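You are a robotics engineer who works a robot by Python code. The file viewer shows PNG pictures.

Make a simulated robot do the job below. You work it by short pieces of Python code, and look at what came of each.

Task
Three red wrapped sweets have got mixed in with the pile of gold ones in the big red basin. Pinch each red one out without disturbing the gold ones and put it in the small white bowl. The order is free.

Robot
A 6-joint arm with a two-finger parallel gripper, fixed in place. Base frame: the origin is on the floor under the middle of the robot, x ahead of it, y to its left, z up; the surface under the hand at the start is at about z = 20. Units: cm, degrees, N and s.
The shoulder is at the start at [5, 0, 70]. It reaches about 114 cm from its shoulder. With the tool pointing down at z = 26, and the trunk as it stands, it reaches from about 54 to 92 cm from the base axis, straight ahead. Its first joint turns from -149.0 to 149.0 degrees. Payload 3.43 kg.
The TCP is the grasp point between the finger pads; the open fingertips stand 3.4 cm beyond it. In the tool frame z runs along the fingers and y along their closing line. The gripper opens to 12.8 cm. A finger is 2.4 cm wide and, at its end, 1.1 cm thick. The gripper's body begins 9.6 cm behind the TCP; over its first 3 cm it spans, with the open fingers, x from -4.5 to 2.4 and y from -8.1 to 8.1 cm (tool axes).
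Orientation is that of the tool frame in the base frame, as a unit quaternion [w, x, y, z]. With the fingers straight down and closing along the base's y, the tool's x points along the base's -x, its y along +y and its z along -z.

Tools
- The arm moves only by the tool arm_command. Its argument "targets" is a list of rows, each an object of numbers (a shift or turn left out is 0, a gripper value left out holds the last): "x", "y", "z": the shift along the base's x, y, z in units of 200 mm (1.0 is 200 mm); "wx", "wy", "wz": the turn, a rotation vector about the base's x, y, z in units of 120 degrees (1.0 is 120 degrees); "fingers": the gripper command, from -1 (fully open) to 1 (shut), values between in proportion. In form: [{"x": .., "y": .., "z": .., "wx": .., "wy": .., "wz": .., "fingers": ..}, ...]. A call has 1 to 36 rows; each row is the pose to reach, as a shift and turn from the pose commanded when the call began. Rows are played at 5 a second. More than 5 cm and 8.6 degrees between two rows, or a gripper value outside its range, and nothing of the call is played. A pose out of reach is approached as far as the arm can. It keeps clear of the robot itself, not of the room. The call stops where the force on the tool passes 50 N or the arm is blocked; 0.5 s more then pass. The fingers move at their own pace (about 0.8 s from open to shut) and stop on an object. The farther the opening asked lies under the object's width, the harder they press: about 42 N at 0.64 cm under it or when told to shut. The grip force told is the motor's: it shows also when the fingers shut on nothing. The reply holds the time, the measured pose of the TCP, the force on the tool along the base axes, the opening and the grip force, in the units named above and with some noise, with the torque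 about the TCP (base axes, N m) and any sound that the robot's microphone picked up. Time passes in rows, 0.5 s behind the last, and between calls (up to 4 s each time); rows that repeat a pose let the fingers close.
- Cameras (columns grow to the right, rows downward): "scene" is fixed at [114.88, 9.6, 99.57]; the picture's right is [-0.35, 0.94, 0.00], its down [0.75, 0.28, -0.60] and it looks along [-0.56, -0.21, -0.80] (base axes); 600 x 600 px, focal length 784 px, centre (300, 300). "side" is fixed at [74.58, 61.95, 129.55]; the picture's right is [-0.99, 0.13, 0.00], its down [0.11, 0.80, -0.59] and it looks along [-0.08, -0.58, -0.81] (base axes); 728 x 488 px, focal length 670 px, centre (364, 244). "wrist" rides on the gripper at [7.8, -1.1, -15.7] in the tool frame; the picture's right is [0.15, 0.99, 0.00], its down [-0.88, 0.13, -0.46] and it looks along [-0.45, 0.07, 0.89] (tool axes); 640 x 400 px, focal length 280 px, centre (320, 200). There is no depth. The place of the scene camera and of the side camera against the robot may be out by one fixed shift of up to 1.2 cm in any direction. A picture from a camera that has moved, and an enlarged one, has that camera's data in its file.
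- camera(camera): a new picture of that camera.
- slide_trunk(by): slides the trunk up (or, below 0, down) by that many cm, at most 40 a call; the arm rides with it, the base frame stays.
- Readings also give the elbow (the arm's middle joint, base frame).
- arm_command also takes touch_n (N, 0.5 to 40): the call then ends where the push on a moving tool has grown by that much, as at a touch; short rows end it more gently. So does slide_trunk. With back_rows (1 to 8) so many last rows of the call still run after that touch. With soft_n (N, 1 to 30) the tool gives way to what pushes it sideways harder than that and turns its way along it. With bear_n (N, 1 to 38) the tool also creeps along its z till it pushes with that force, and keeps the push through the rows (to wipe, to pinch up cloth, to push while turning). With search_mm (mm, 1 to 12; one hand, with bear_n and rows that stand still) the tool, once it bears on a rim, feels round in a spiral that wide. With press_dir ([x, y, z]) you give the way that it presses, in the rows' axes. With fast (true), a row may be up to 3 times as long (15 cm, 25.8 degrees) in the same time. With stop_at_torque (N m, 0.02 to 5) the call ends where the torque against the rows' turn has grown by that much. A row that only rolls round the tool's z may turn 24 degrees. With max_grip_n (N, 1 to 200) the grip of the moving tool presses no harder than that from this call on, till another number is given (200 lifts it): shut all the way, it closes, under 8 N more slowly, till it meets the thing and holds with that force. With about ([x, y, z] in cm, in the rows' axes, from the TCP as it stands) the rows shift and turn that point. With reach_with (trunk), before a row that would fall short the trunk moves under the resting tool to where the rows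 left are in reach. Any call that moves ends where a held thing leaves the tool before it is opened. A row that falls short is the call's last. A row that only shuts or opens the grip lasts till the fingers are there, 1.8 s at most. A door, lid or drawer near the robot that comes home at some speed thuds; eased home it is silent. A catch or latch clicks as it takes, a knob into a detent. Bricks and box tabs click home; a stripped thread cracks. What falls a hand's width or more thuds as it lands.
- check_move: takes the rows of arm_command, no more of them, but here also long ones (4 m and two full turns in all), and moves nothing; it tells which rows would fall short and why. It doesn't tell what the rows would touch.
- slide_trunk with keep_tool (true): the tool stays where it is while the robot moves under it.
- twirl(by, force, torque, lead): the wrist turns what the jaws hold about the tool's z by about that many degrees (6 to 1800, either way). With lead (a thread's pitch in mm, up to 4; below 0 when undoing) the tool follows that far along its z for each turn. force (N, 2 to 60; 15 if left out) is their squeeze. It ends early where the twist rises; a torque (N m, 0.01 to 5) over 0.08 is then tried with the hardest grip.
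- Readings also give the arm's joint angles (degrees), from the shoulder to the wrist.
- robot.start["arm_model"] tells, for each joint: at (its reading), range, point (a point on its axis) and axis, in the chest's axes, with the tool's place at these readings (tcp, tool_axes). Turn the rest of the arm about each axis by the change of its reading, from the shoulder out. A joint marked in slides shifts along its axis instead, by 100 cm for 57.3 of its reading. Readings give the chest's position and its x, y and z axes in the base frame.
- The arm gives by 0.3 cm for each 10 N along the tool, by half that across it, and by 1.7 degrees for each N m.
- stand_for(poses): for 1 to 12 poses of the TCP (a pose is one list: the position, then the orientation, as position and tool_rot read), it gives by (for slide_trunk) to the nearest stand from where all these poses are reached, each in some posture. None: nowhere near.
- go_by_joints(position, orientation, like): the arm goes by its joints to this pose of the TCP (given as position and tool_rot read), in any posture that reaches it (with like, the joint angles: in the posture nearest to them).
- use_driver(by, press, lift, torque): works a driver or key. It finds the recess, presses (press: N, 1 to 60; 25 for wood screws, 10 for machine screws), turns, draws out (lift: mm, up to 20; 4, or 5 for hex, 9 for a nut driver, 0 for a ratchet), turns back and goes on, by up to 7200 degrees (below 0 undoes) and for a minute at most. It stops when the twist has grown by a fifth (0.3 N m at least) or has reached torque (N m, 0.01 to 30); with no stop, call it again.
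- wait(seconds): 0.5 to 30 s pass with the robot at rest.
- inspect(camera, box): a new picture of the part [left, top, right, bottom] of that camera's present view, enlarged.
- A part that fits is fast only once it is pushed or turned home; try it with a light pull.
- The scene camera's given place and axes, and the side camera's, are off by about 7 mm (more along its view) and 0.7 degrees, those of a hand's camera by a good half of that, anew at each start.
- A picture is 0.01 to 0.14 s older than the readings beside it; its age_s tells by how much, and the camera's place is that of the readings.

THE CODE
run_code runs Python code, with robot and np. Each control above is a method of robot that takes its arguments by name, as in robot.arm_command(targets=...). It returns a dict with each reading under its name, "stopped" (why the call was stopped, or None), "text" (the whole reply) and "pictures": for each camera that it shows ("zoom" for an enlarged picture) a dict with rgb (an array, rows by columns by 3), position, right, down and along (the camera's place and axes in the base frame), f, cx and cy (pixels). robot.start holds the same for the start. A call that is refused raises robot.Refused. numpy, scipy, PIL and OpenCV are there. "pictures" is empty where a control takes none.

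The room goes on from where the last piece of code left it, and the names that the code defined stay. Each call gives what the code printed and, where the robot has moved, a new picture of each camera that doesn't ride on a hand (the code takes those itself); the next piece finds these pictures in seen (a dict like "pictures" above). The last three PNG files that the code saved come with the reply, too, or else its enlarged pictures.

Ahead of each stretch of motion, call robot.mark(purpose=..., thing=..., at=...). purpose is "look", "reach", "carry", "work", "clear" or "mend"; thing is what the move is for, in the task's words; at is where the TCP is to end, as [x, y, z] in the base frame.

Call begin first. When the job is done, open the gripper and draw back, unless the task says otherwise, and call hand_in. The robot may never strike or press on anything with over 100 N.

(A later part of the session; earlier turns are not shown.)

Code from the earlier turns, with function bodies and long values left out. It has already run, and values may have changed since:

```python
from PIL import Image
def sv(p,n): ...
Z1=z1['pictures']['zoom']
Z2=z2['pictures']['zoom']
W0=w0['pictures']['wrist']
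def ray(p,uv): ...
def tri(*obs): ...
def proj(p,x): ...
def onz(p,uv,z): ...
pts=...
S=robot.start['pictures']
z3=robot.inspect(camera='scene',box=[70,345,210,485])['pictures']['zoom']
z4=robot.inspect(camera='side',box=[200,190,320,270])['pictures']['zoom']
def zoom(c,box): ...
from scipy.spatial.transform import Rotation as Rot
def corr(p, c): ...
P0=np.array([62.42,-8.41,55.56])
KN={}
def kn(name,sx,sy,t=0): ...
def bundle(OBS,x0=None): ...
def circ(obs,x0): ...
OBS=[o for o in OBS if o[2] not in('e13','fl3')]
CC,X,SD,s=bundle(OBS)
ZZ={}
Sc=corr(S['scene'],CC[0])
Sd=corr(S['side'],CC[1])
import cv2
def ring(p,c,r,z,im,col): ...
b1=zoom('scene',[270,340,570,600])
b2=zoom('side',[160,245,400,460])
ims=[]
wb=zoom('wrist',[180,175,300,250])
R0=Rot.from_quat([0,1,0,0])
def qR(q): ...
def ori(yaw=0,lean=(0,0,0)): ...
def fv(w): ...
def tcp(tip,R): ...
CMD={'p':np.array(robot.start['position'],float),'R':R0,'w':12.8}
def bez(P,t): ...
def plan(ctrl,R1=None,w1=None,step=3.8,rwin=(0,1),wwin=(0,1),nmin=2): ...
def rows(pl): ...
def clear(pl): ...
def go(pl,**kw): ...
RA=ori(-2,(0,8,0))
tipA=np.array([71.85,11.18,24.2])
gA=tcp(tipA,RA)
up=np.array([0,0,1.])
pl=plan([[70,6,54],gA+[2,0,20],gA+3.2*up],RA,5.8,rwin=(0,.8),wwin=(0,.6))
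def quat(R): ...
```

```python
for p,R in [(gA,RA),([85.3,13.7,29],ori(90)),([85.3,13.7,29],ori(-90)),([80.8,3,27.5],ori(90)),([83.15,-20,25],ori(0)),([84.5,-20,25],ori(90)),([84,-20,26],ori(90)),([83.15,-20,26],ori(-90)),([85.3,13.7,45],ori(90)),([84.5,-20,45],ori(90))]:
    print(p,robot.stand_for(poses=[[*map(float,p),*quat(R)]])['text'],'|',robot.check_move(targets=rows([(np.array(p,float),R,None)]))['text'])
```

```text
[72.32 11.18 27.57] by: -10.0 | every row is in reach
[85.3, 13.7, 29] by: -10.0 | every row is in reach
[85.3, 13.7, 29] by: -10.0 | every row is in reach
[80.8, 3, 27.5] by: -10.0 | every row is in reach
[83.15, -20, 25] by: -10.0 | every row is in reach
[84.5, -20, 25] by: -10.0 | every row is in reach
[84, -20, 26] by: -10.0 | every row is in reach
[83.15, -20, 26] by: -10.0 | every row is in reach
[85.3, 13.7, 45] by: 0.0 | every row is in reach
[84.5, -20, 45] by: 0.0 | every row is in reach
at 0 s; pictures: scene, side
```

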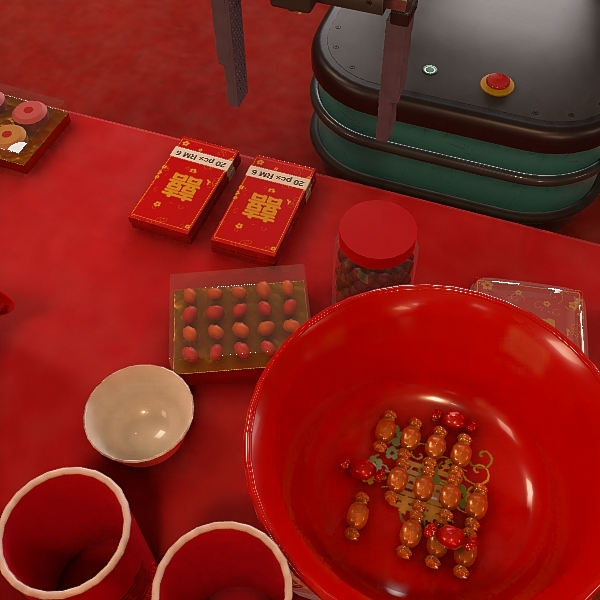

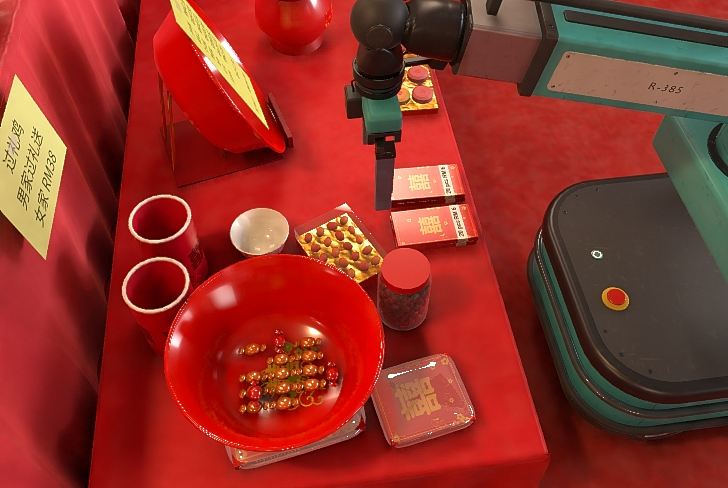

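```python
robot.mark(purpose='reach',thing='red wrapped sweet at the near edge of the pile',at=[float(v) for v in gA])
r=go(pl)
def look(pt,names=('a.png','b.png','c.png'),hw=80):
    out={}
    W=robot.camera(camera='wrist')['pictures']['wrist'];out['W']=W
    for i,(c,base,h) in enumerate((('scene',S['scene'],(55,55)),('side',S['side'],(60,40)),('wrist',W,(hw,hw*5//8)))):
        u=proj(corr(base,CC[i]),pt);H,Wd=base['rgb'].shape[:2]
        u=np.clip(u,h,[Wd-h[0],H-h[1]]).astype(int)
        out[i]=zoom(c,[u[0]-h[0],u[1]-h[1],u[0]+h[0],u[1]+h[1]]);sv(out[i],names[i])
    return out
rA=r;LA=look(X['A']+[1,0,1],hw=96)
```

```text
time: 3.1
position: [72.48, 11.28, 30.6]
tool_rot: [-0.068, 0.019, 0.997, -0.002]
ft_force: [-0.1, -1.0, -0.4]
moment: [-0.03, 0.0, -0.02]
width: 5.8
grip_force: 0.1
joint angles: [-9.1, 78.2, 0.0, 12.2, 1.1, -85.9, 11.1]
elbow: [66.01, 9.49, 56.73]
joints allow a turn about the tool's z of: [160.0, -180.0]
trunk travel left (down, up): [-17.5, 53.5]
chest position: [0.07, 0.02, 70.03]
chest axes: [[1.0, -0.0002, 0.0001], [0.0002, 1.0, 0.0], [-0.0001, 0.0, 1.0]]
cmd [72.32 11.18 30.77] tip [72.02 11.28 27.23] []
at 3 s; pictures: scene, side, a.png, b.png, c.png
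```

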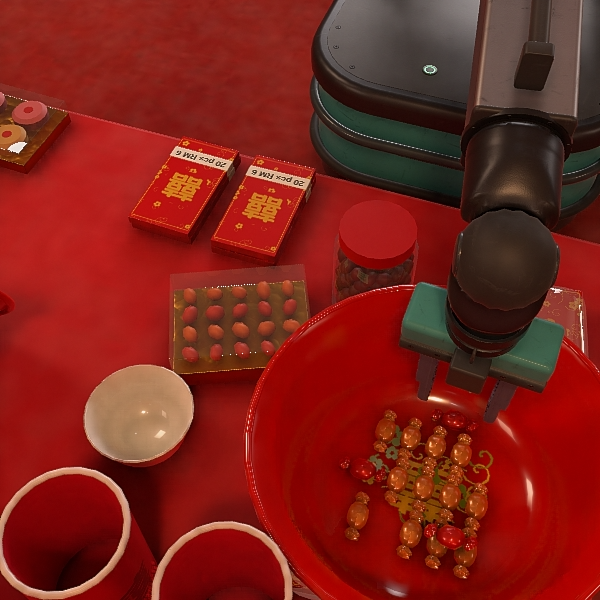

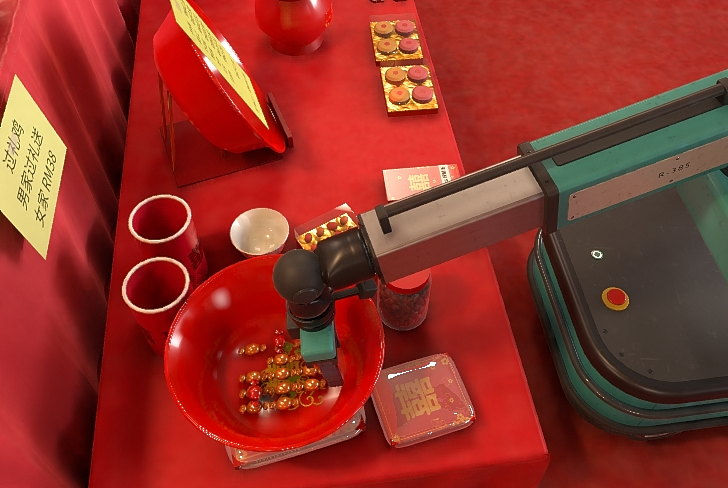

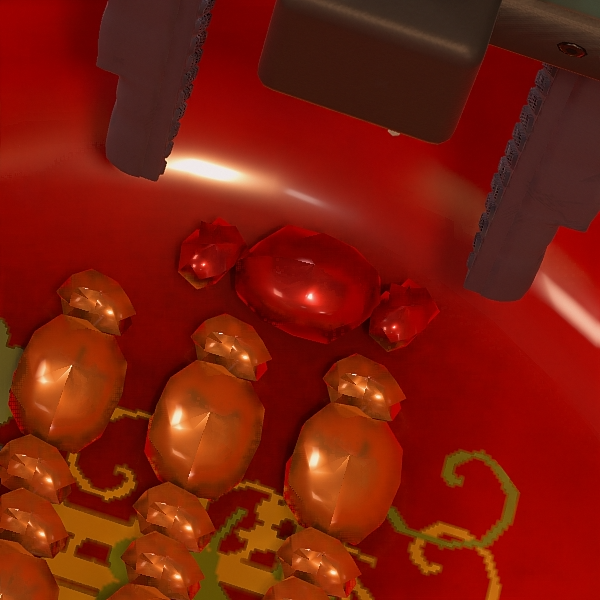

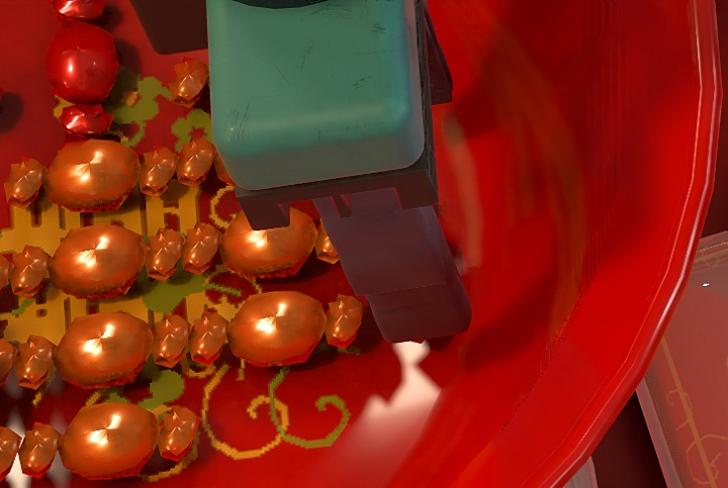

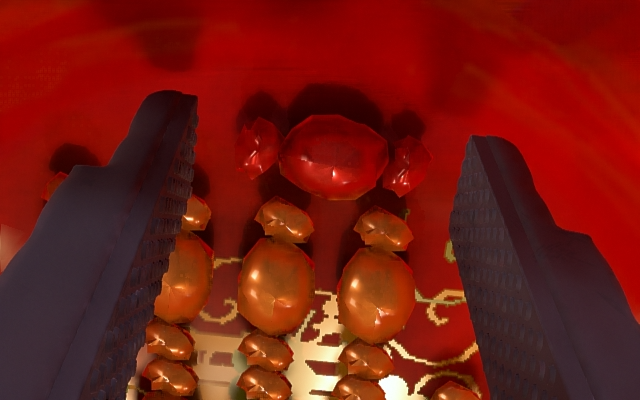

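```python
q=robot.camera(camera='wrist');print(q['text'],[k for k in q])
ps=np.array([robot.camera(camera='wrist')['pictures']['wrist']['position'] for _ in range(6)]);print(ps)
print(LA[2]['position'],np.array(rA['position'])+qR(rA['tool_rot']).apply([7.8,-1.1,-15.7]))
print(W0['position'],P0+R0.apply([7.8,-1.1,-15.7]))
pA=np.array(rA['position']);RAm=qR(rA['tool_rot'])
for i in range(3):
    p=corr(LA[i],CC[i]);print('cam',i)
    for sy in(-1,1):
        for sx in(-1,1): print(' toolx',sx,'y',sy,proj(p,pA+RAm.apply([1.2*sx,2.9*sy,3.4])),proj(p,pA+RAm.apply([1.2*sx,3.9*sy,3.4])))
    for k in('A','Ae1','Ae2','g3','g4'):print(' ',k,proj(p,X[k]))
```

```text
taken ['stopped', 'text', 'taken', 'pictures']
[[66.83 10.47 47.19]
 [66.83 10.47 47.19]
 [66.83 10.47 47.19]
 [66.83 10.47 47.19]
 [66.83 10.47 47.19]
 [66.83 10.47 47.19]]
[66.83 10.47 47.19] [66.85 10.5  47.22]
[54.65 -9.41 71.15] [54.62 -9.51 71.26]
cam 0
 toolx -1 y -1 [167.54 210.75] [116.62 193.22]
 toolx 1 y -1 [205.17 100.13] [154.78  83.11]
 toolx -1 y 1 [468.49 314.36] [521.36 332.56]
 toolx 1 y 1 [502.84 200.63] [555.12 218.29]
  A [307.85 281.9 ]
  Ae1 [208.1 251.7]
  Ae2 [403.53 314.36]
  g3 [205.27 429.12]
  g4 [343.33 472.05]
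cam 1
 toolx -1 y -1 [358.31 130.97] [356.12  98.95]
 toolx 1 y -1 [442.85 118.45] [440.22  86.46]
 toolx -1 y 1 [371.52 323.38] [373.88 357.75]
 toolx 1 y 1 [458.67 310.68] [461.5  345.02]
  A [402.18 261.15]
  Ae1 [396.64 199.09]
  Ae2 [406.48 323.1 ]
  g3 [268.8  241.78]
  g4 [276.86 328.14]
cam 2
 toolx -1 y -1 [195.  200.7] [150.34 194.71]
 toolx 1 y -1 [204.37  99.15] [157.32  92.48]
 toolx -1 y 1 [448.38 234.69] [491.12 240.42]
 toolx 1 y 1 [471.01 136.93] [515.93 143.3 ]
  A [325.91 150.89]
  Ae1 [247.15 139.93]
  Ae2 [400.77 161.97]
  g3 [268.56 281.9 ]
  g4 [369.25 292.06]
at 3 s; pictures: none, as the robot has not moved
```

```python
def addf(tag,p,R,w):
    for sx,a in((-1,'-'),(1,'+')):
        for sy,b in((-1,'-'),(1,'+')):
            KN[tag+'i'+a+b]=p+R.apply([1.2*sx,(w/2+.03)*sy,3.4]);KN[tag+'o'+a+b]=p+R.apply([1.2*sx,(w/2+1.0)*sy,3.4])
addf('A',pA,RAm,5.8)
OB2=[(c,p,n,uv,s*(3 if n in KN and c<2 else 2 if c==2 and n not in KN else 1)) for c,p,n,uv,s in OBS]
OB2+=[(0,LA[0],'Ai--',(158,182),2.5),(0,LA[0],'Ai-+',(464,288),2.5),(1,LA[1],'Ao-+',(385,344),2.5),(1,LA[1],'Ao++',(472,332),2.5),
(2,LA[2],'Ai+-',(198,96),2),(2,LA[2],'Ai++',(471,135),2),(2,LA[2],'Ai-+',(449,231),3)]
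for k,uv in {'A':(333,157),'Ae1':(256,147),'Ae2':(407,167),'g3':(276,287),'g4':(375,298)}.items(): OB2.append((2,LA[2],k,uv,1.5))
OB2+=[(0,LA[0],'g3e',(231,347),1.5),(2,LA[2],'g3e',(284,220),1.5),(0,LA[0],'g4e',(362,387),1.5),(2,LA[2],'g4e',(384,229),1.5),(1,LA[1],'g4e',(343,320),1.5),(0,LA[0],'g2e',(96,302),1.5),(1,ZZ['A',1],'g2e',(268,106),1.5)]
CC,X,SD,s=bundle(OB2)
print(CC,np.sqrt(np.mean(s.fun**2)))
for k in X:
    if k[0] in 'ABCg':print(k,X[k],SD[k])
for i,o in enumerate(OB2):
    if abs(s.fun[2*i:2*i+2]).max()>1.0: print(o[0],o[2],s.fun[2*i:2*i+2])
```

```text
[[ 0.06 -0.02  0.41 -0.72  0.06  0.67]
 [ 0.22 -0.59 -0.57  0.38  0.3  -0.06]
 [-0.06 -0.07  0.01 -0.03  0.01 -0.02]] 0.40324115121585435
A [72.54 11.46 24.16] [0.04 0.03 0.1 ]
Ae1 [72.5   9.49 24.09] [0.04 0.04 0.11]
Ae2 [72.6  13.36 24.16] [0.04 0.03 0.1 ]
B [81.19  3.93 24.14] [0.07 0.07 0.14]
Be1 [81.17  1.95 24.11] [0.07 0.07 0.15]
Be2 [81.2   5.81 24.16] [0.07 0.06 0.14]
C [85.74 13.93 25.8 ] [0.06 0.06 0.14]
Ce1 [85.71 11.97 25.81] [0.06 0.06 0.14]
Ce2 [85.73 15.81 25.81] [0.07 0.06 0.16]
g0 [86.02  4.88 24.1 ] [0.07 0.07 0.15]
g1 [76.21  4.91 24.14] [0.07 0.06 0.14]
g2 [76.21  7.63 24.14] [0.06 0.06 0.14]
g2e [74.29  7.69 24.02] [0.04 0.04 0.09]
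g3 [76.24 10.34 24.12] [0.04 0.04 0.09]
g3e [74.36 10.39 24.06] [0.03 0.03 0.08]
g4 [76.26 13.01 24.17] [0.04 0.04 0.09]
g4e [74.36 12.98 24.08] [0.03 0.03 0.07]
g5 [81.09  7.59 24.13] [0.06 0.06 0.14]
g6 [81.08 10.32 24.14] [0.06 0.06 0.14]
g7 [81.12 13.03 24.16] [0.07 0.06 0.16]
g8 [81.08 15.71 24.1 ] [0.07 0.06 0.16]
g9 [86.04 10.28 24.11] [0.07 0.06 0.15]
2 f-+ [-0.15 -1.69]
0 Ai-- [1.38 1.08]
2 Ai+- [1.92 0.81]
at 3 s; pictures: none, as the robot has not moved
```

```python
CMD['p']=CMD['p']+[.15,.09,-.17]
tipA=np.array([72.17,11.43,23.8]);gA=tcp(tipA,RA)
robot.mark(purpose='reach',thing='red wrapped sweet at the near edge of the pile',at=[float(v) for v in gA])
r=go(plan([gA],RA,None,step=.8),touch_n=3)
rA2=r;LA2=look(X['A']+[1,0,0],hw=96)
```

```text
time: 4.9
position: [72.62, 11.44, 27.34]
tool_rot: [-0.068, 0.018, 0.997, -0.001]
ft_force: [0.1, -0.5, 2.3]
moment: [0.11, 0.05, 0.0]
width: 5.8
grip_force: 0.1
joint angles: [-9.1, 75.7, 0.0, 12.7, 1.2, -83.4, 11.1]
elbow: [66.25, 9.9, 53.8]
joints allow a turn about the tool's z of: [160.0, -180.0]
trunk travel left (down, up): [-17.5, 53.5]
chest position: [0.05, 0.02, 70.04]
chest axes: [[1.0, -0.0002, 0.0003], [0.0002, 1.0, 0.0], [-0.0003, 0.0, 1.0]]
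cmd [72.64 11.43 27.17] tip [72.16 11.44 23.97] []
at 5 s; pictures: scene, side, a.png, b.png, c.png
```

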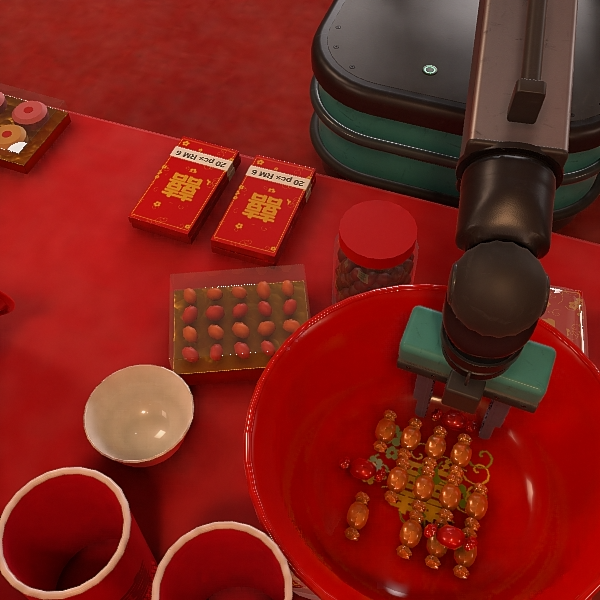

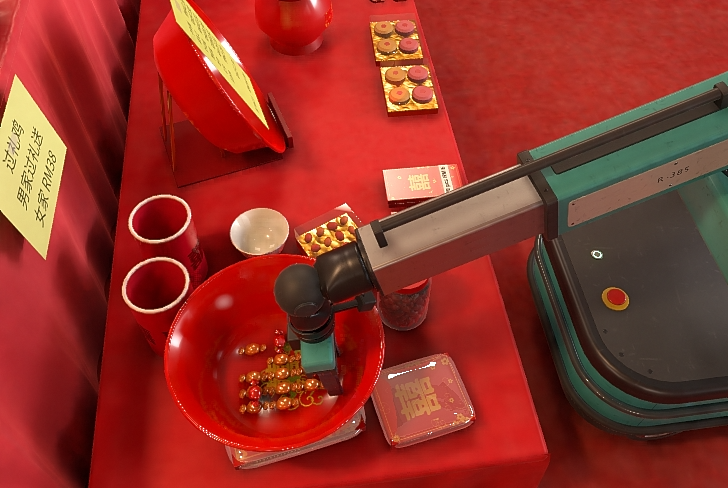

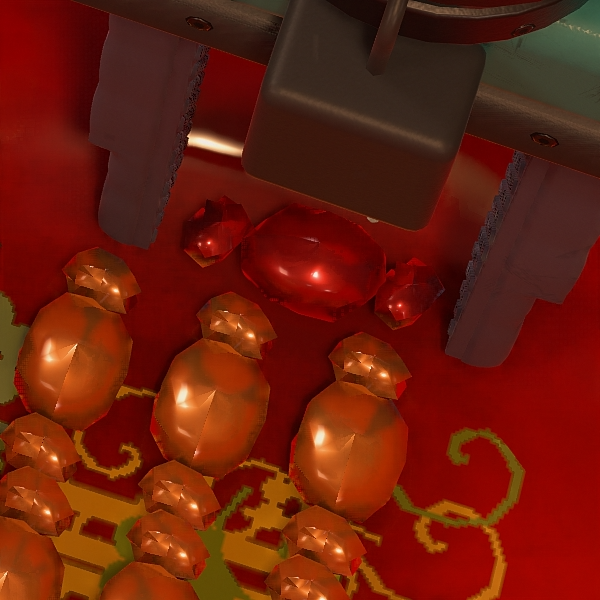

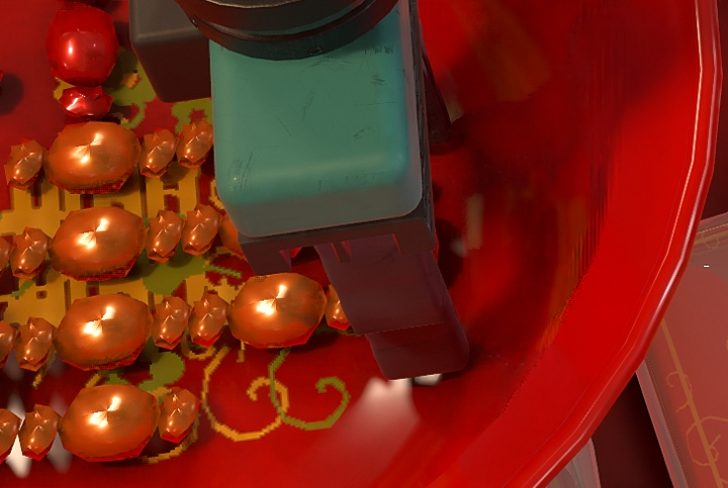

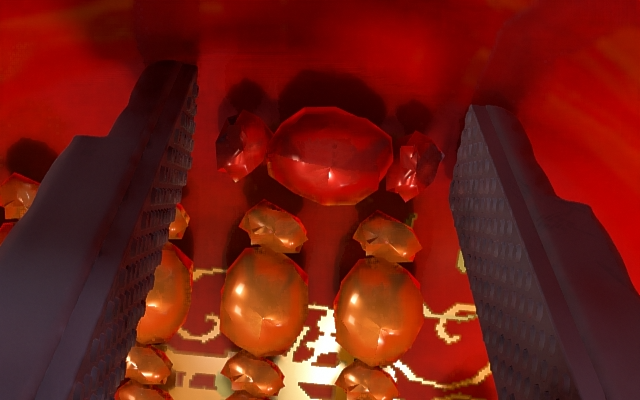

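```python
r=go([(CMD['p'],CMD['R'],0.0)],max_grip_n=7)
LA3=look(X['A']+[1,0,0],hw=96)
```

```text
time: 6.5
position: [72.67, 11.4, 27.24]
tool_rot: [-0.068, 0.019, 0.997, 0.0]
ft_force: [-0.4, 0.5, -0.8]
mean force: [-0.01, -0.04, 1.34]
moment: [-0.01, 0.0, 0.01]
width: 4.53
grip_force: 9.8
joint angles: [-9.1, 75.6, 0.0, 12.7, 1.4, -83.4, 11.0]
elbow: [66.27, 9.78, 54.12]
joints allow a turn about the tool's z of: [160.0, -180.0]
trunk travel left (down, up): [-17.5, 53.5]
chest position: [0.06, 0.02, 70.03]
chest axes: [[1.0, -0.0002, 0.0001], [0.0002, 1.0, 0.0], [-0.0001, 0.0, 1.0]]
cmd [72.64 11.43 27.17] tip [72.21 11.41 23.87] []
at 7 s; pictures: scene, side, a.png, b.png, c.png
```

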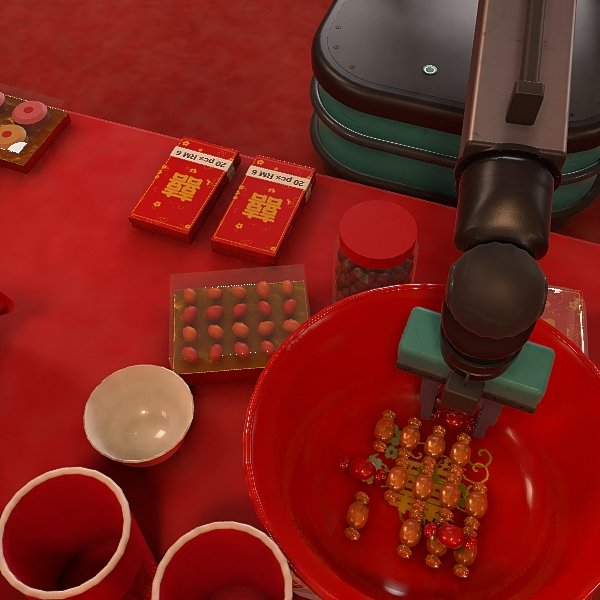

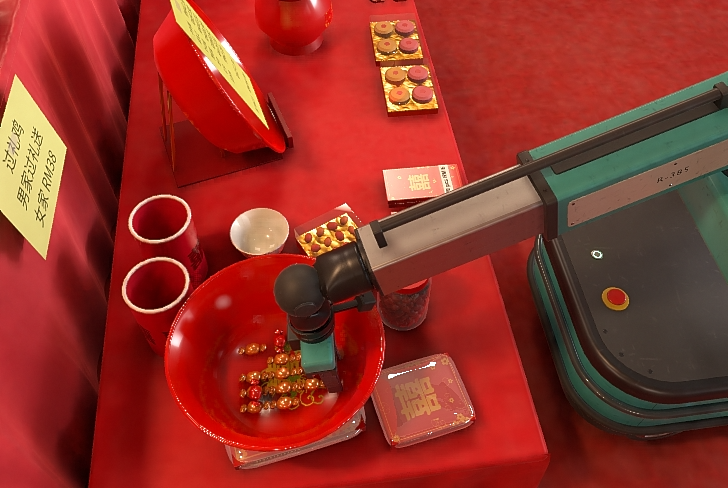

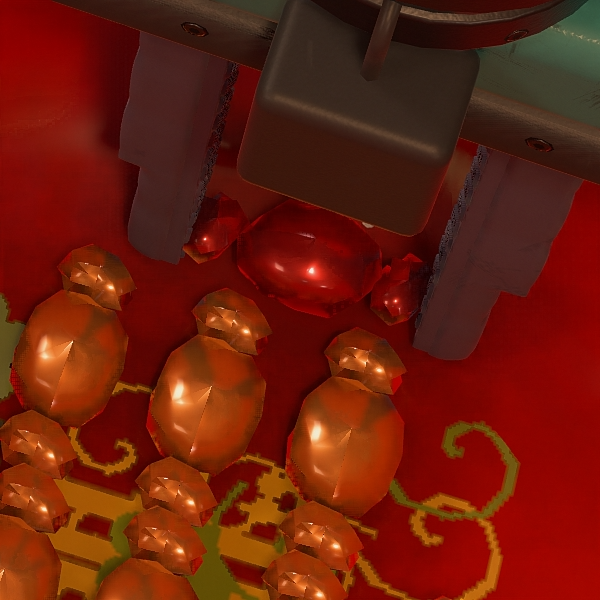

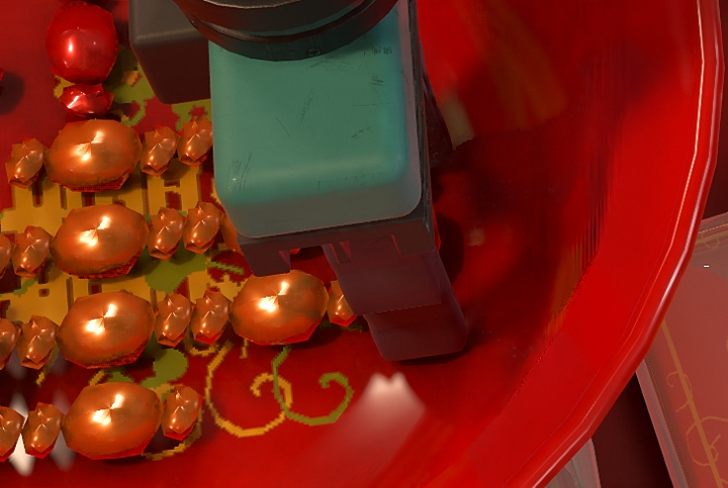

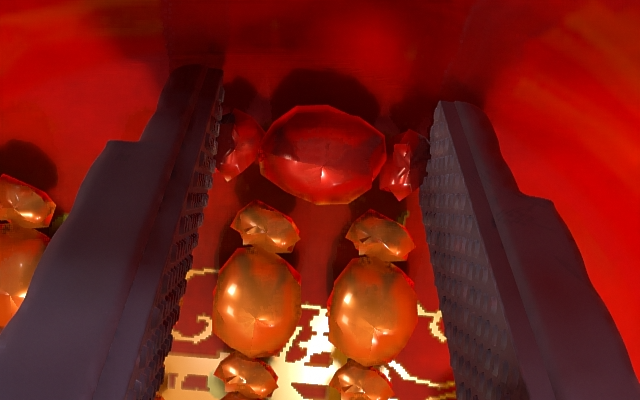

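```python
Sc=corr(S['scene'],CC[0]);Sd=corr(S['side'],CC[1])
bw=circ([(corr(z3,CC[0]),[(58,310),(90,213),(200,117),(330,84),(440,113),(507,178),(531,260),(500,378),(400,470),(270,504),(150,480),(80,405)]),(corr(z4,CC[1]),[(181,265),(217,177),(300,124),(380,110),(470,135),(540,230),(515,315),(440,377),(350,394),(260,375),(200,325)])],[83,-15,26,5]);print('bowl',bw)
print('basin',circ([(Sc,[(245,450),(262,375),(310,320),(370,291),(425,284),(500,299),(560,333),(598,372),(258,515),(300,580)]),(Sd,[(164,360),(185,300),(230,264),(280,254),(340,272),(375,310),(385,350),(365,405),(320,440),(270,451),(215,438),(178,403)])],[82,10,36,17]))
BW=bw[0]
robot.mark(purpose='carry',thing='red wrapped sweet to the small white bowl',at=[float(BW[0]-.4),float(BW[1]),25.6])
r=go(plan([gA+[0,0,3.5]],RA,None,step=1.4))
LA4=look(X['A']+[1,0,3],hw=96)
```

```text
bowl (array([ 83.52, -20.12,  25.54,   5.79]), np.float64(0.09925935627257676))
basin (array([81.17, 10.27, 35.29, 17.31]), np.float64(0.41647723565469263))
time: 7.8
position: [72.67, 11.44, 30.66]
tool_rot: [-0.068, 0.019, 0.997, 0.0]
ft_force: [1.3, 0.0, 0.3]
moment: [0.02, -0.01, 0.0]
width: 4.53
grip_force: 9.9
joint angles: [-9.1, 78.3, 0.0, 12.3, 1.4, -86.0, 11.1]
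elbow: [66.19, 9.89, 57.43]
joints allow a turn about the tool's z of: [160.0, -180.0]
trunk travel left (down, up): [-17.5, 53.5]
chest position: [0.07, 0.02, 70.03]
chest axes: [[1.0, -0.0001, 0.0], [0.0001, 1.0, 0.0], [0.0, 0.0, 1.0]]
cmd [72.64 11.43 30.67] tip [72.21 11.45 27.29] []
at 8 s; pictures: scene, side, a.png, b.png, c.png
```

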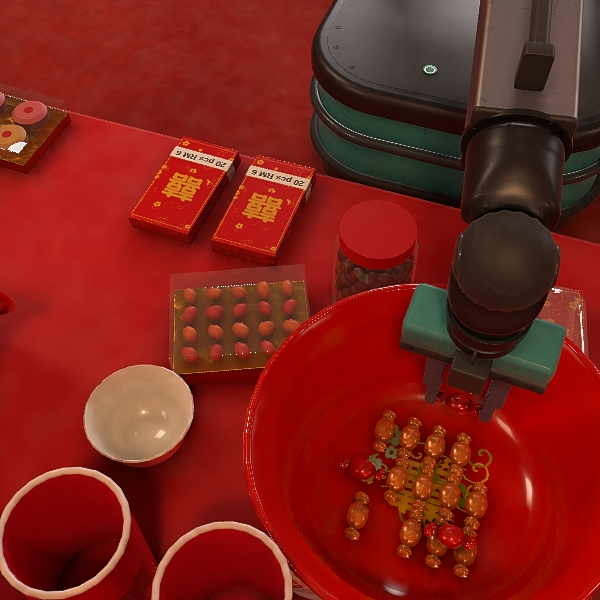

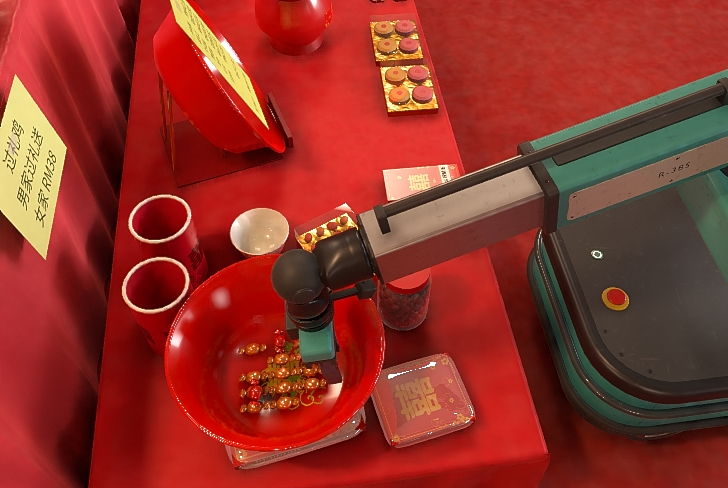

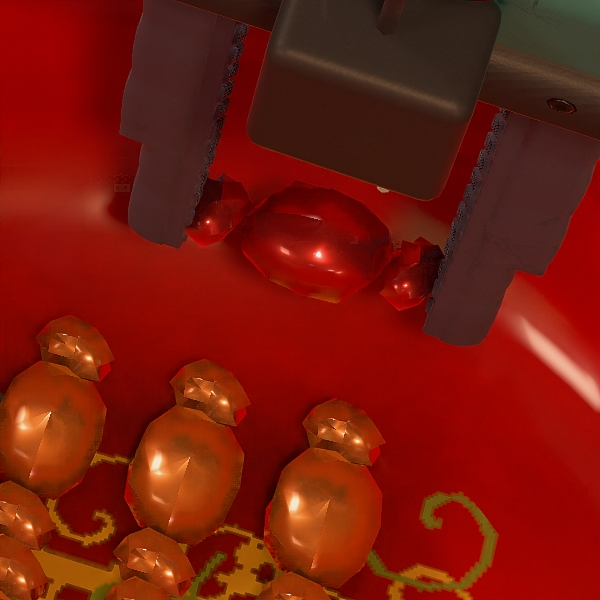

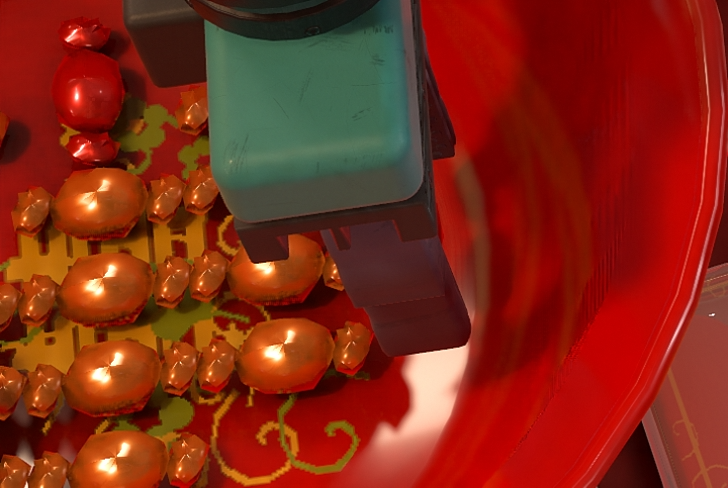

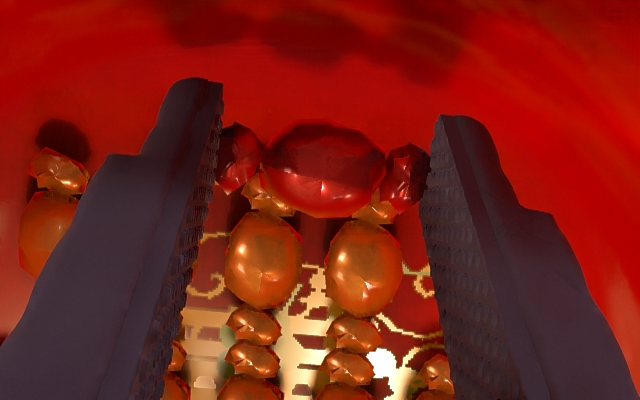

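```python
Rb=ori(0);hb=np.array([BW[0],BW[1],25.6+3.4])
pl=plan([[73,11,46],[77,0,46],[83,-20,50],hb+[0,0,12],hb],Rb,None,step=3.6)
c=clear(pl);print(len(pl),c);print(np.array([p for p,_,_ in pl]))
assert c['basin']>2.5
r=go(pl)
rb=r;Lb=look([BW[0],BW[1],23.5],hw=112)
```

```text
19 {'basin': 5.8, 'cup1': 6.2, 'cup2': 9.4, 'bowl': 3.0, 'jar': 12.3}
[[ 72.66  11.41  31.27]
 [ 72.72  11.3   32.63]
 [ 72.87  10.94  34.7 ]
 [ 73.24  10.    37.37]
 [ 73.93   8.08  40.19]
 [ 74.86   5.42  42.36]
 [ 75.91   2.37  43.87]
 [ 77.    -0.88  44.84]
 [ 78.11  -4.23  45.37]
 [ 79.23  -7.61  45.47]
 [ 80.34 -10.98  45.08]
 [ 81.41 -14.2   44.01]
 [ 82.35 -16.99  42.03]
 [ 83.02 -18.89  39.11]
 [ 83.36 -19.78  35.78]
 [ 83.48 -20.05  32.97]
 [ 83.51 -20.11  30.89]
 [ 83.52 -20.12  29.57]
 [ 83.52 -20.12  29.  ]]
time: 11.9
position: [83.61, -20.26, 29.11]
tool_rot: [-0.002, -0.001, 1.0, 0.001]
ft_force: [0.5, -0.4, -0.5]
moment: [0.02, -0.03, -0.01]
width: 4.53
grip_force: 9.2
joint angles: [14.4, 78.6, 0.0, 17.7, 0.1, -78.9, -14.5]
elbow: [74.25, -17.83, 55.5]
joints allow a turn about the tool's z of: [180.0, -150.0]
trunk travel left (down, up): [-17.5, 53.5]
chest position: [0.07, 0.02, 70.03]
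chest axes: [[1.0, -0.0001, 0.0], [0.0001, 1.0, 0.0], [0.0, 0.0, 1.0]]
cmd [ 83.52 -20.12  29.  ] tip [ 83.6  -20.25  25.71] []
at 12 s; pictures: scene, side, a.png, b.png, c.png
```

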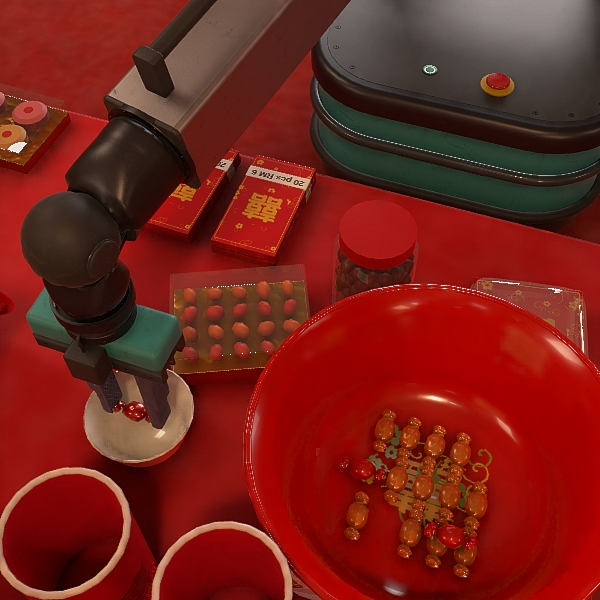

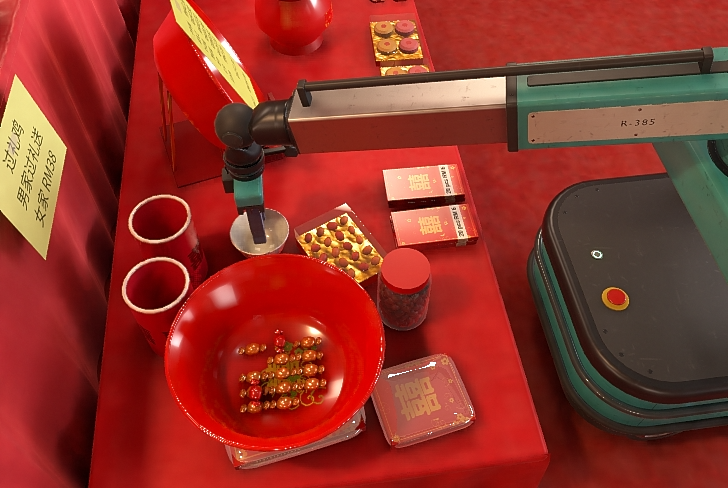

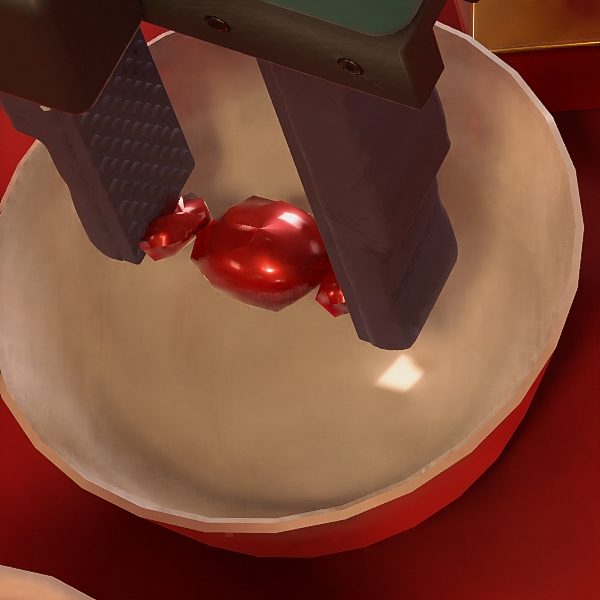

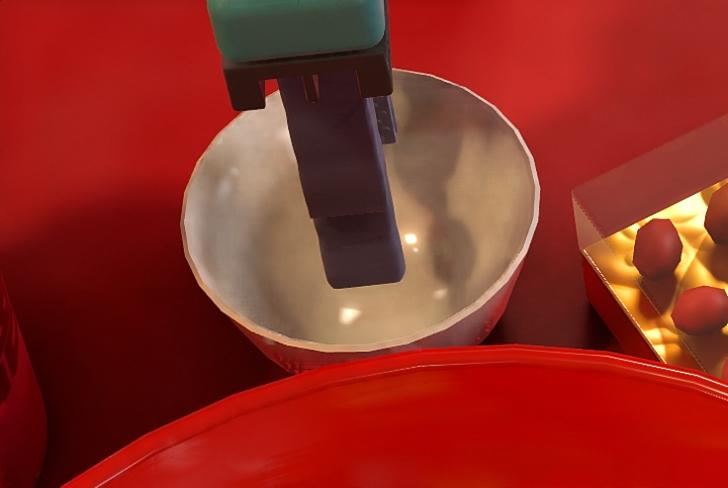

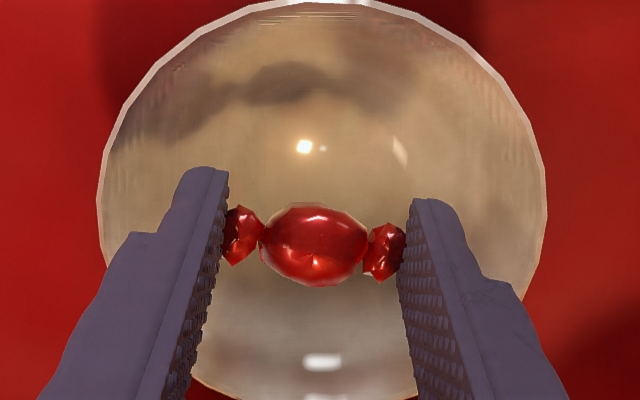

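```python
wpts=[(97,205),(124,104),(186,34),(300,0),(440,25),(508,97),(547,218),(532,288),(200,385)]
bw=circ([(corr(z3,CC[0]),[(58,310),(90,213),(200,117),(330,84),(440,113),(507,178),(531,260),(500,378),(400,470),(270,504),(150,480),(80,405)]),(corr(z4,CC[1]),[(181,265),(217,177),(300,124),(380,110),(470,135),(540,230),(515,315),(440,377),(350,394),(260,375),(200,325)]),(corr(Lb[2],CC[2]),wpts*2)],[83,-20,26,5]);print(bw)
print(circ([(corr(Lb[2],CC[2]),wpts),(corr(z3,CC[0]),[(58,310),(90,213),(200,117),(330,84),(440,113),(507,178),(531,260),(500,378),(400,470),(270,504),(150,480),(80,405)])],[83,-20,26,5]))
BW=bw[0]
assert np.hypot(BW[0]-83.52,BW[1]+20.12)<.5
dA=np.array([BW[0]-.15,BW[1]+.08,22.2+3.4])
r=go(plan([dA],Rb,None,step=.9),touch_n=2)
Lb2=look([BW[0],BW[1],22.5],hw=112)
N1=zoom('scene',[320,395,510,585]);N2=zoom('side',[220,315,360,425])
```

```text
(array([ 83.57, -20.07,  25.65,   5.78]), np.float64(0.14748604435228607))
(array([ 83.6 , -20.06,  25.68,   5.79]), np.float64(0.13659357686269402))
time: 13.8
position: [83.42, -20.05, 25.62]
tool_rot: [-0.002, -0.001, 1.0, 0.001]
ft_force: [0.6, 0.4, -0.3]
moment: [0.01, 0.01, 0.03]
width: 4.53
grip_force: 9.5
joint angles: [14.4, 76.3, 0.0, 18.0, 0.1, -76.6, -14.5]
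elbow: [74.21, -17.75, 52.65]
joints allow a turn about the tool's z of: [180.0, -150.0]
trunk travel left (down, up): [-17.5, 53.5]
chest position: [0.07, 0.02, 70.03]
chest axes: [[1.0, -0.0001, 0.0], [0.0001, 1.0, 0.0], [0.0, 0.0, 1.0]]
cmd [ 83.42 -19.99  25.6 ] tip [ 83.41 -20.04  22.22] []
at 14 s; pictures: scene, side, a.png, b.png, c.png
```

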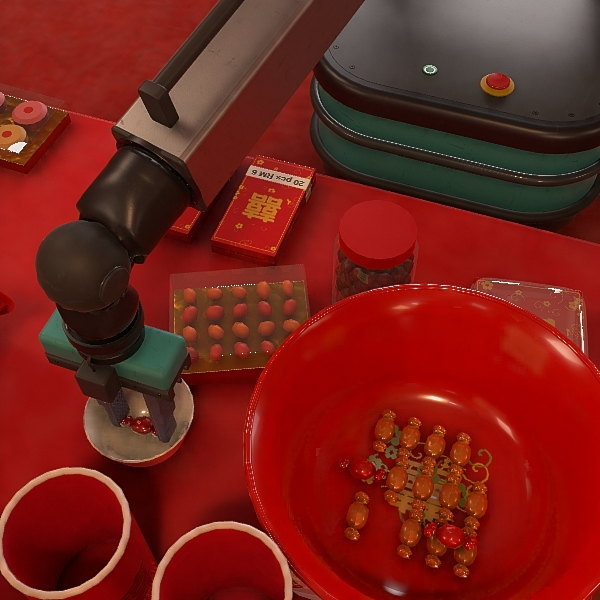

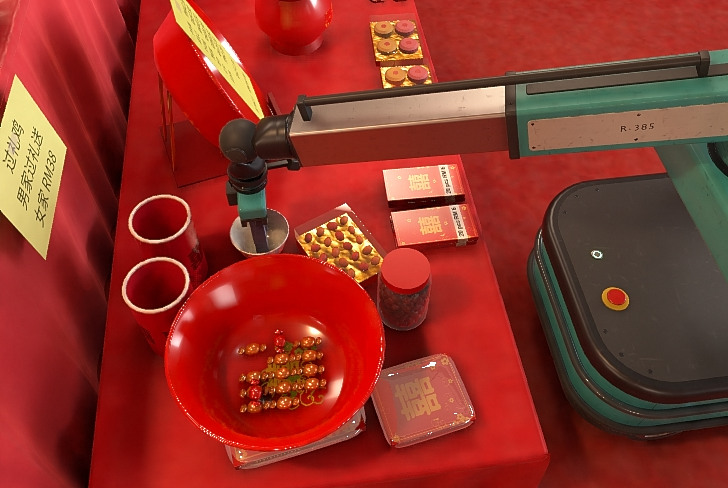

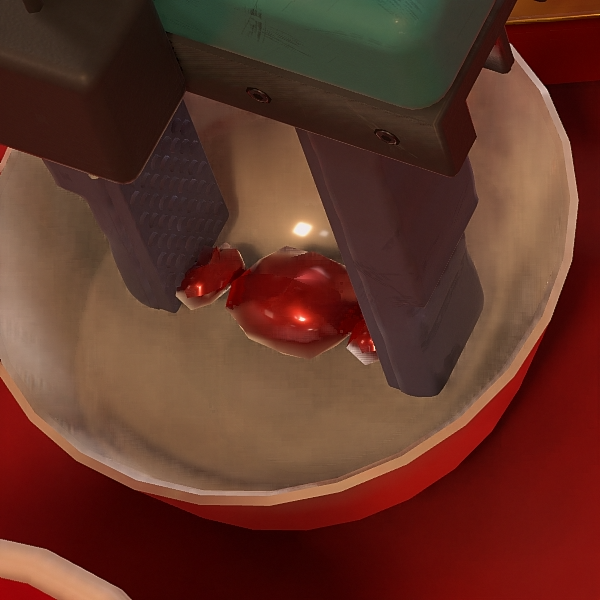

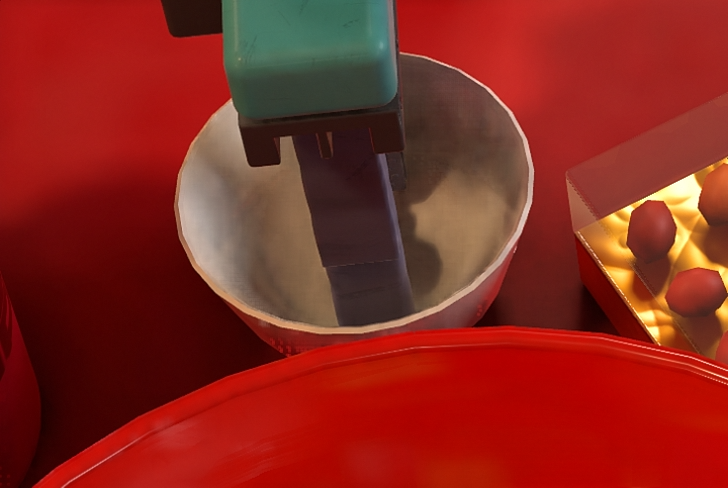

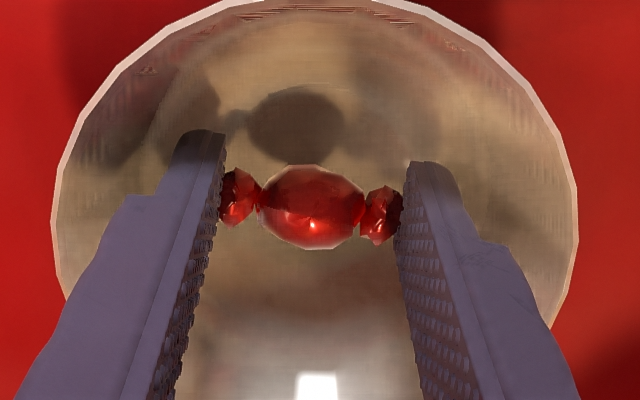

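```python
robot.mark(purpose='clear',thing='red wrapped sweet in the small white bowl',at=[float(v) for v in dA])
r=go([(CMD['p'],CMD['R'],5.3)])
Lb3=look([BW[0],BW[1],22.5],hw=112)
def track(Pa,Pb,uv,h=22,sr=14):
    a=Pa['rgb'].astype(np.float32);b=Pb['rgb'].astype(np.float32);u,v=int(uv[0]),int(uv[1])
    m=cv2.matchTemplate(b[v-h-sr:v+h+sr+1,u-h-sr:u+h+sr+1],a[v-h:v+h+1,u-h:u+h+1],cv2.TM_CCOEFF_NORMED)
    j,i=np.unravel_index(m.argmax(),m.shape)
    f=lambda l,c,r:(l-r)/(2*(l-2*c+r))
    di=f(*m[j,i-1:i+2]) if 0<i<2*sr else 0;dj=f(*m[j-1:j+2,i]) if 0<j<2*sr else 0
    return (uv[0]+i-sr+di,uv[1]+j-sr+dj)
Y={}
for k,(a,b) in pts.items():
    if k[0]=='A':continue
    x0=tri((corr(Z1,CC[0]),a),(corr(Z2,CC[1]),b))[0]
    Y[k]=tri((corr(N1,CC[0]),track(Z1,N1,a)),(corr(N2,CC[1]),track(Z2,N2,b)))[0];print(k,Y[k],Y[k]-x0)
print('stand corners',onz(Sd,(177,187),20),onz(Sd,(285,158),20),'leaning basin', onz(corr(W0,CC[2]),(133,195),28),onz(Sd,(285,147),28),onz(Sd,(240,153),30))
```

```text
time: 14.4
position: [83.4, -20.04, 25.6]
tool_rot: [-0.002, -0.001, 1.0, 0.001]
ft_force: [0.3, 0.7, 0.2]
mean force: [-0.39, -0.4, -0.08]
moment: [-0.01, -0.01, 0.02]
width: 5.28
grip_force: 0.2
joint angles: [14.4, 76.3, 0.0, 18.0, 0.1, -76.6, -14.5]
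elbow: [74.21, -17.75, 52.65]
joints allow a turn about the tool's z of: [180.0, -150.0]
trunk travel left (down, up): [-17.5, 53.5]
chest position: [0.07, 0.02, 70.03]
chest axes: [[1.0, -0.0001, 0.0], [0.0001, 1.0, 0.0], [0.0, 0.0, 1.0]]
cmd [ 83.42 -19.99  25.6 ] tip [ 83.39 -20.03  22.2 ] []
B [81.17  3.85 24.12] [-0.01 -0.07 -0.  ]
Be1 [81.16  1.86 24.06] [ 0.   -0.07 -0.01]
Be2 [81.17  5.73 24.13] [-0.02 -0.06 -0.01]
C [85.65 13.91 25.8 ] [-0.08 -0.02 -0.  ]
Ce1 [85.64 11.95 25.83] [-0.07 -0.02  0.  ]
Ce2 [85.63 15.78 25.82] [-0.09 -0.02  0.01]
g0 [85.98  4.86 24.08] [-0.02 -0.02  0.01]
g1 [76.2   4.82 24.13] [-0.01 -0.1  -0.02]
g2 [76.35  7.89 24.37] [0.14 0.26 0.22]
g3 [76.19 10.25 24.11] [-0.05 -0.09 -0.01]
g4 [76.19 12.93 24.15] [-0.06 -0.08 -0.01]
g5 [81.05  7.51 24.1 ] [-0.03 -0.07 -0.03]
g6 [81.04 10.27 24.15] [-0.04 -0.06 -0.01]
g7 [81.23 13.27 24.28] [0.12 0.24 0.13]
g8 [81.03 15.69 24.1 ] [-0.05 -0.02  0.  ]
g9 [85.96 10.26 24.09] [-0.07 -0.02  0.01]
stand corners [101.26 -38.83  20.  ] [ 77.44 -44.44  20.  ] leaning basin [ 80.3  -38.19  28.  ] [ 77.01 -39.92  28.  ] [ 86.25 -37.41  30.  ]
at 14 s; pictures: scene, side, a.png, b.png, c.png
```

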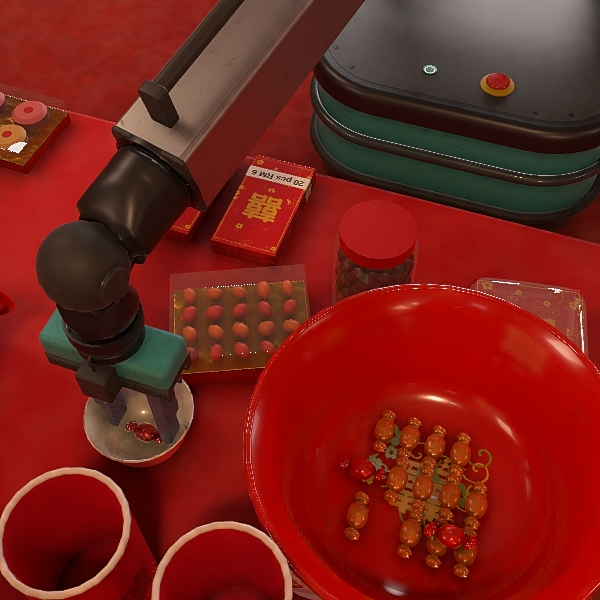

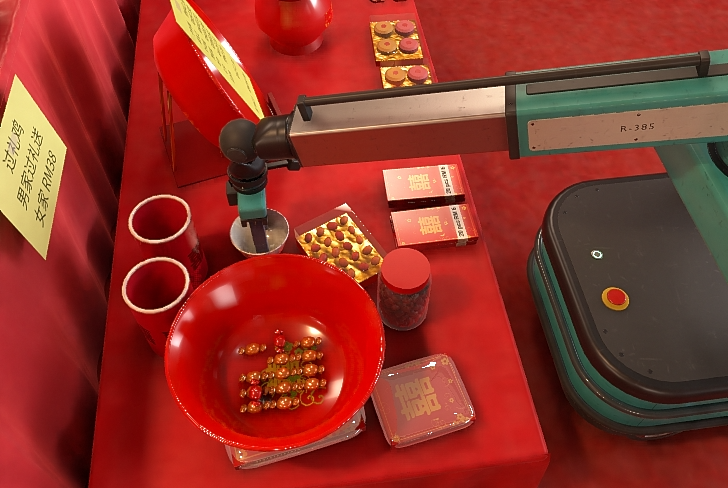

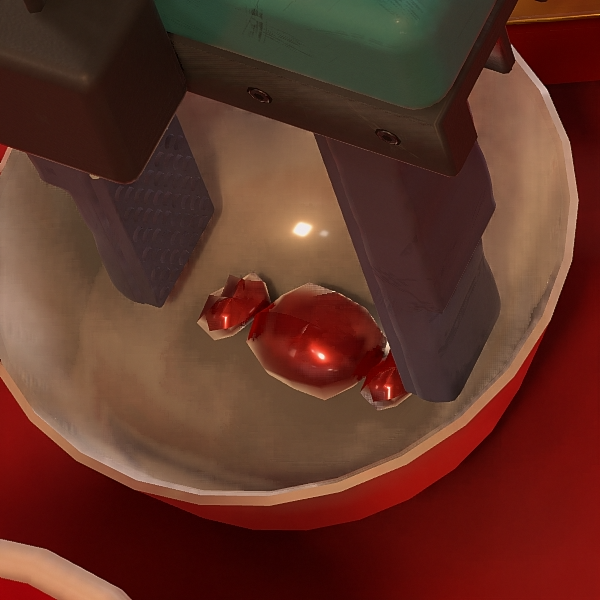

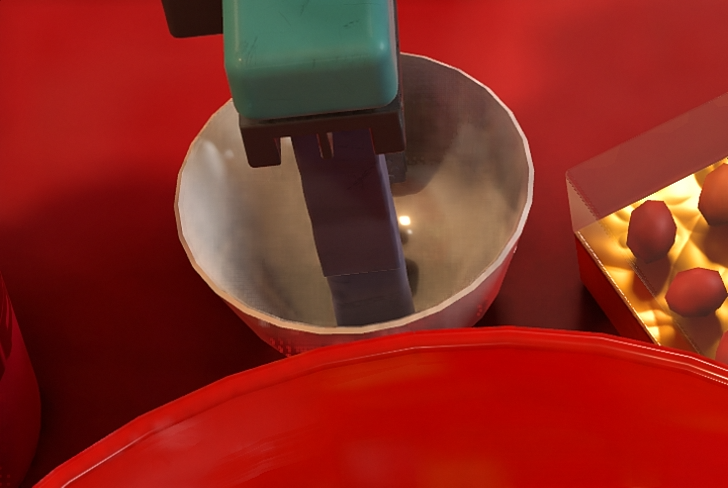

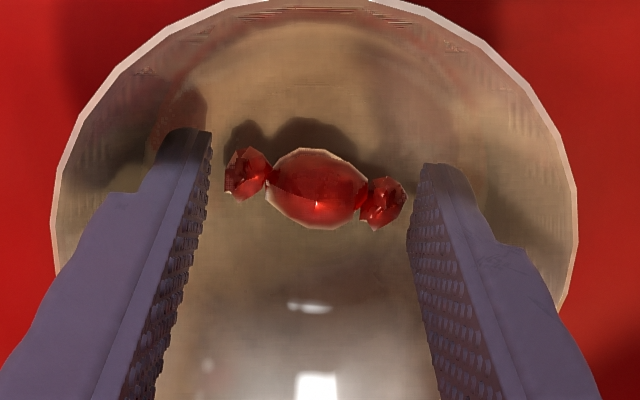

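```python
RC=ori(90);gC=np.array([85.66,13.88,25.42+3.4]);hC=gC+[0,0,2.6];p=CMD['p']
pl=plan([p+[0,0,16],[82.5,-20,50],[82,-2,46],[85,13.5,47],hC],RC,3.4,step=3.8,rwin=(.14,.92),wwin=(.15,.6))
c=clear(pl);print(len(pl),c);t=robot.check_move(targets=rows(pl))['text'];print(t)
assert c['basin']>2.5 and c['cup1']>3 and c['cup2']>3 and 'every row' in t
robot.mark(purpose='reach',thing='red wrapped sweet on top of the gold ones',at=[float(v) for v in gC])
r=go(pl);rC=r;LC=look(Y['C']+[0,0,1],hw=80)
```

```text
20 {'basin': 4.8, 'cup1': 6.1, 'cup2': 9.0, 'bowl': 1.0, 'jar': 17.9}
every row is in reach
time: 18.8
position: [85.53, 13.79, 31.43]
tool_rot: [0.001, 0.708, -0.706, 0.0]
ft_force: [0.4, 0.8, 0.6]
moment: [-0.01, -0.01, -0.03]
width: 3.45
grip_force: 0.0
joint angles: [-9.8, 80.3, 0.0, 17.8, -0.2, -80.4, -80.3]
elbow: [75.88, 12.09, 57.84]
joints allow a turn about the tool's z of: [250.0, -90.0]
trunk travel left (down, up): [-17.5, 53.5]
chest position: [0.07, 0.02, 70.03]
chest axes: [[1.0, 0.0, 0.0], [0.0, 1.0, 0.0], [0.0, 0.0, 1.0]]
cmd [85.66 13.88 31.42] tip [85.53 13.79 28.03] []
at 19 s; pictures: scene, side, a.png, b.png, c.png
```

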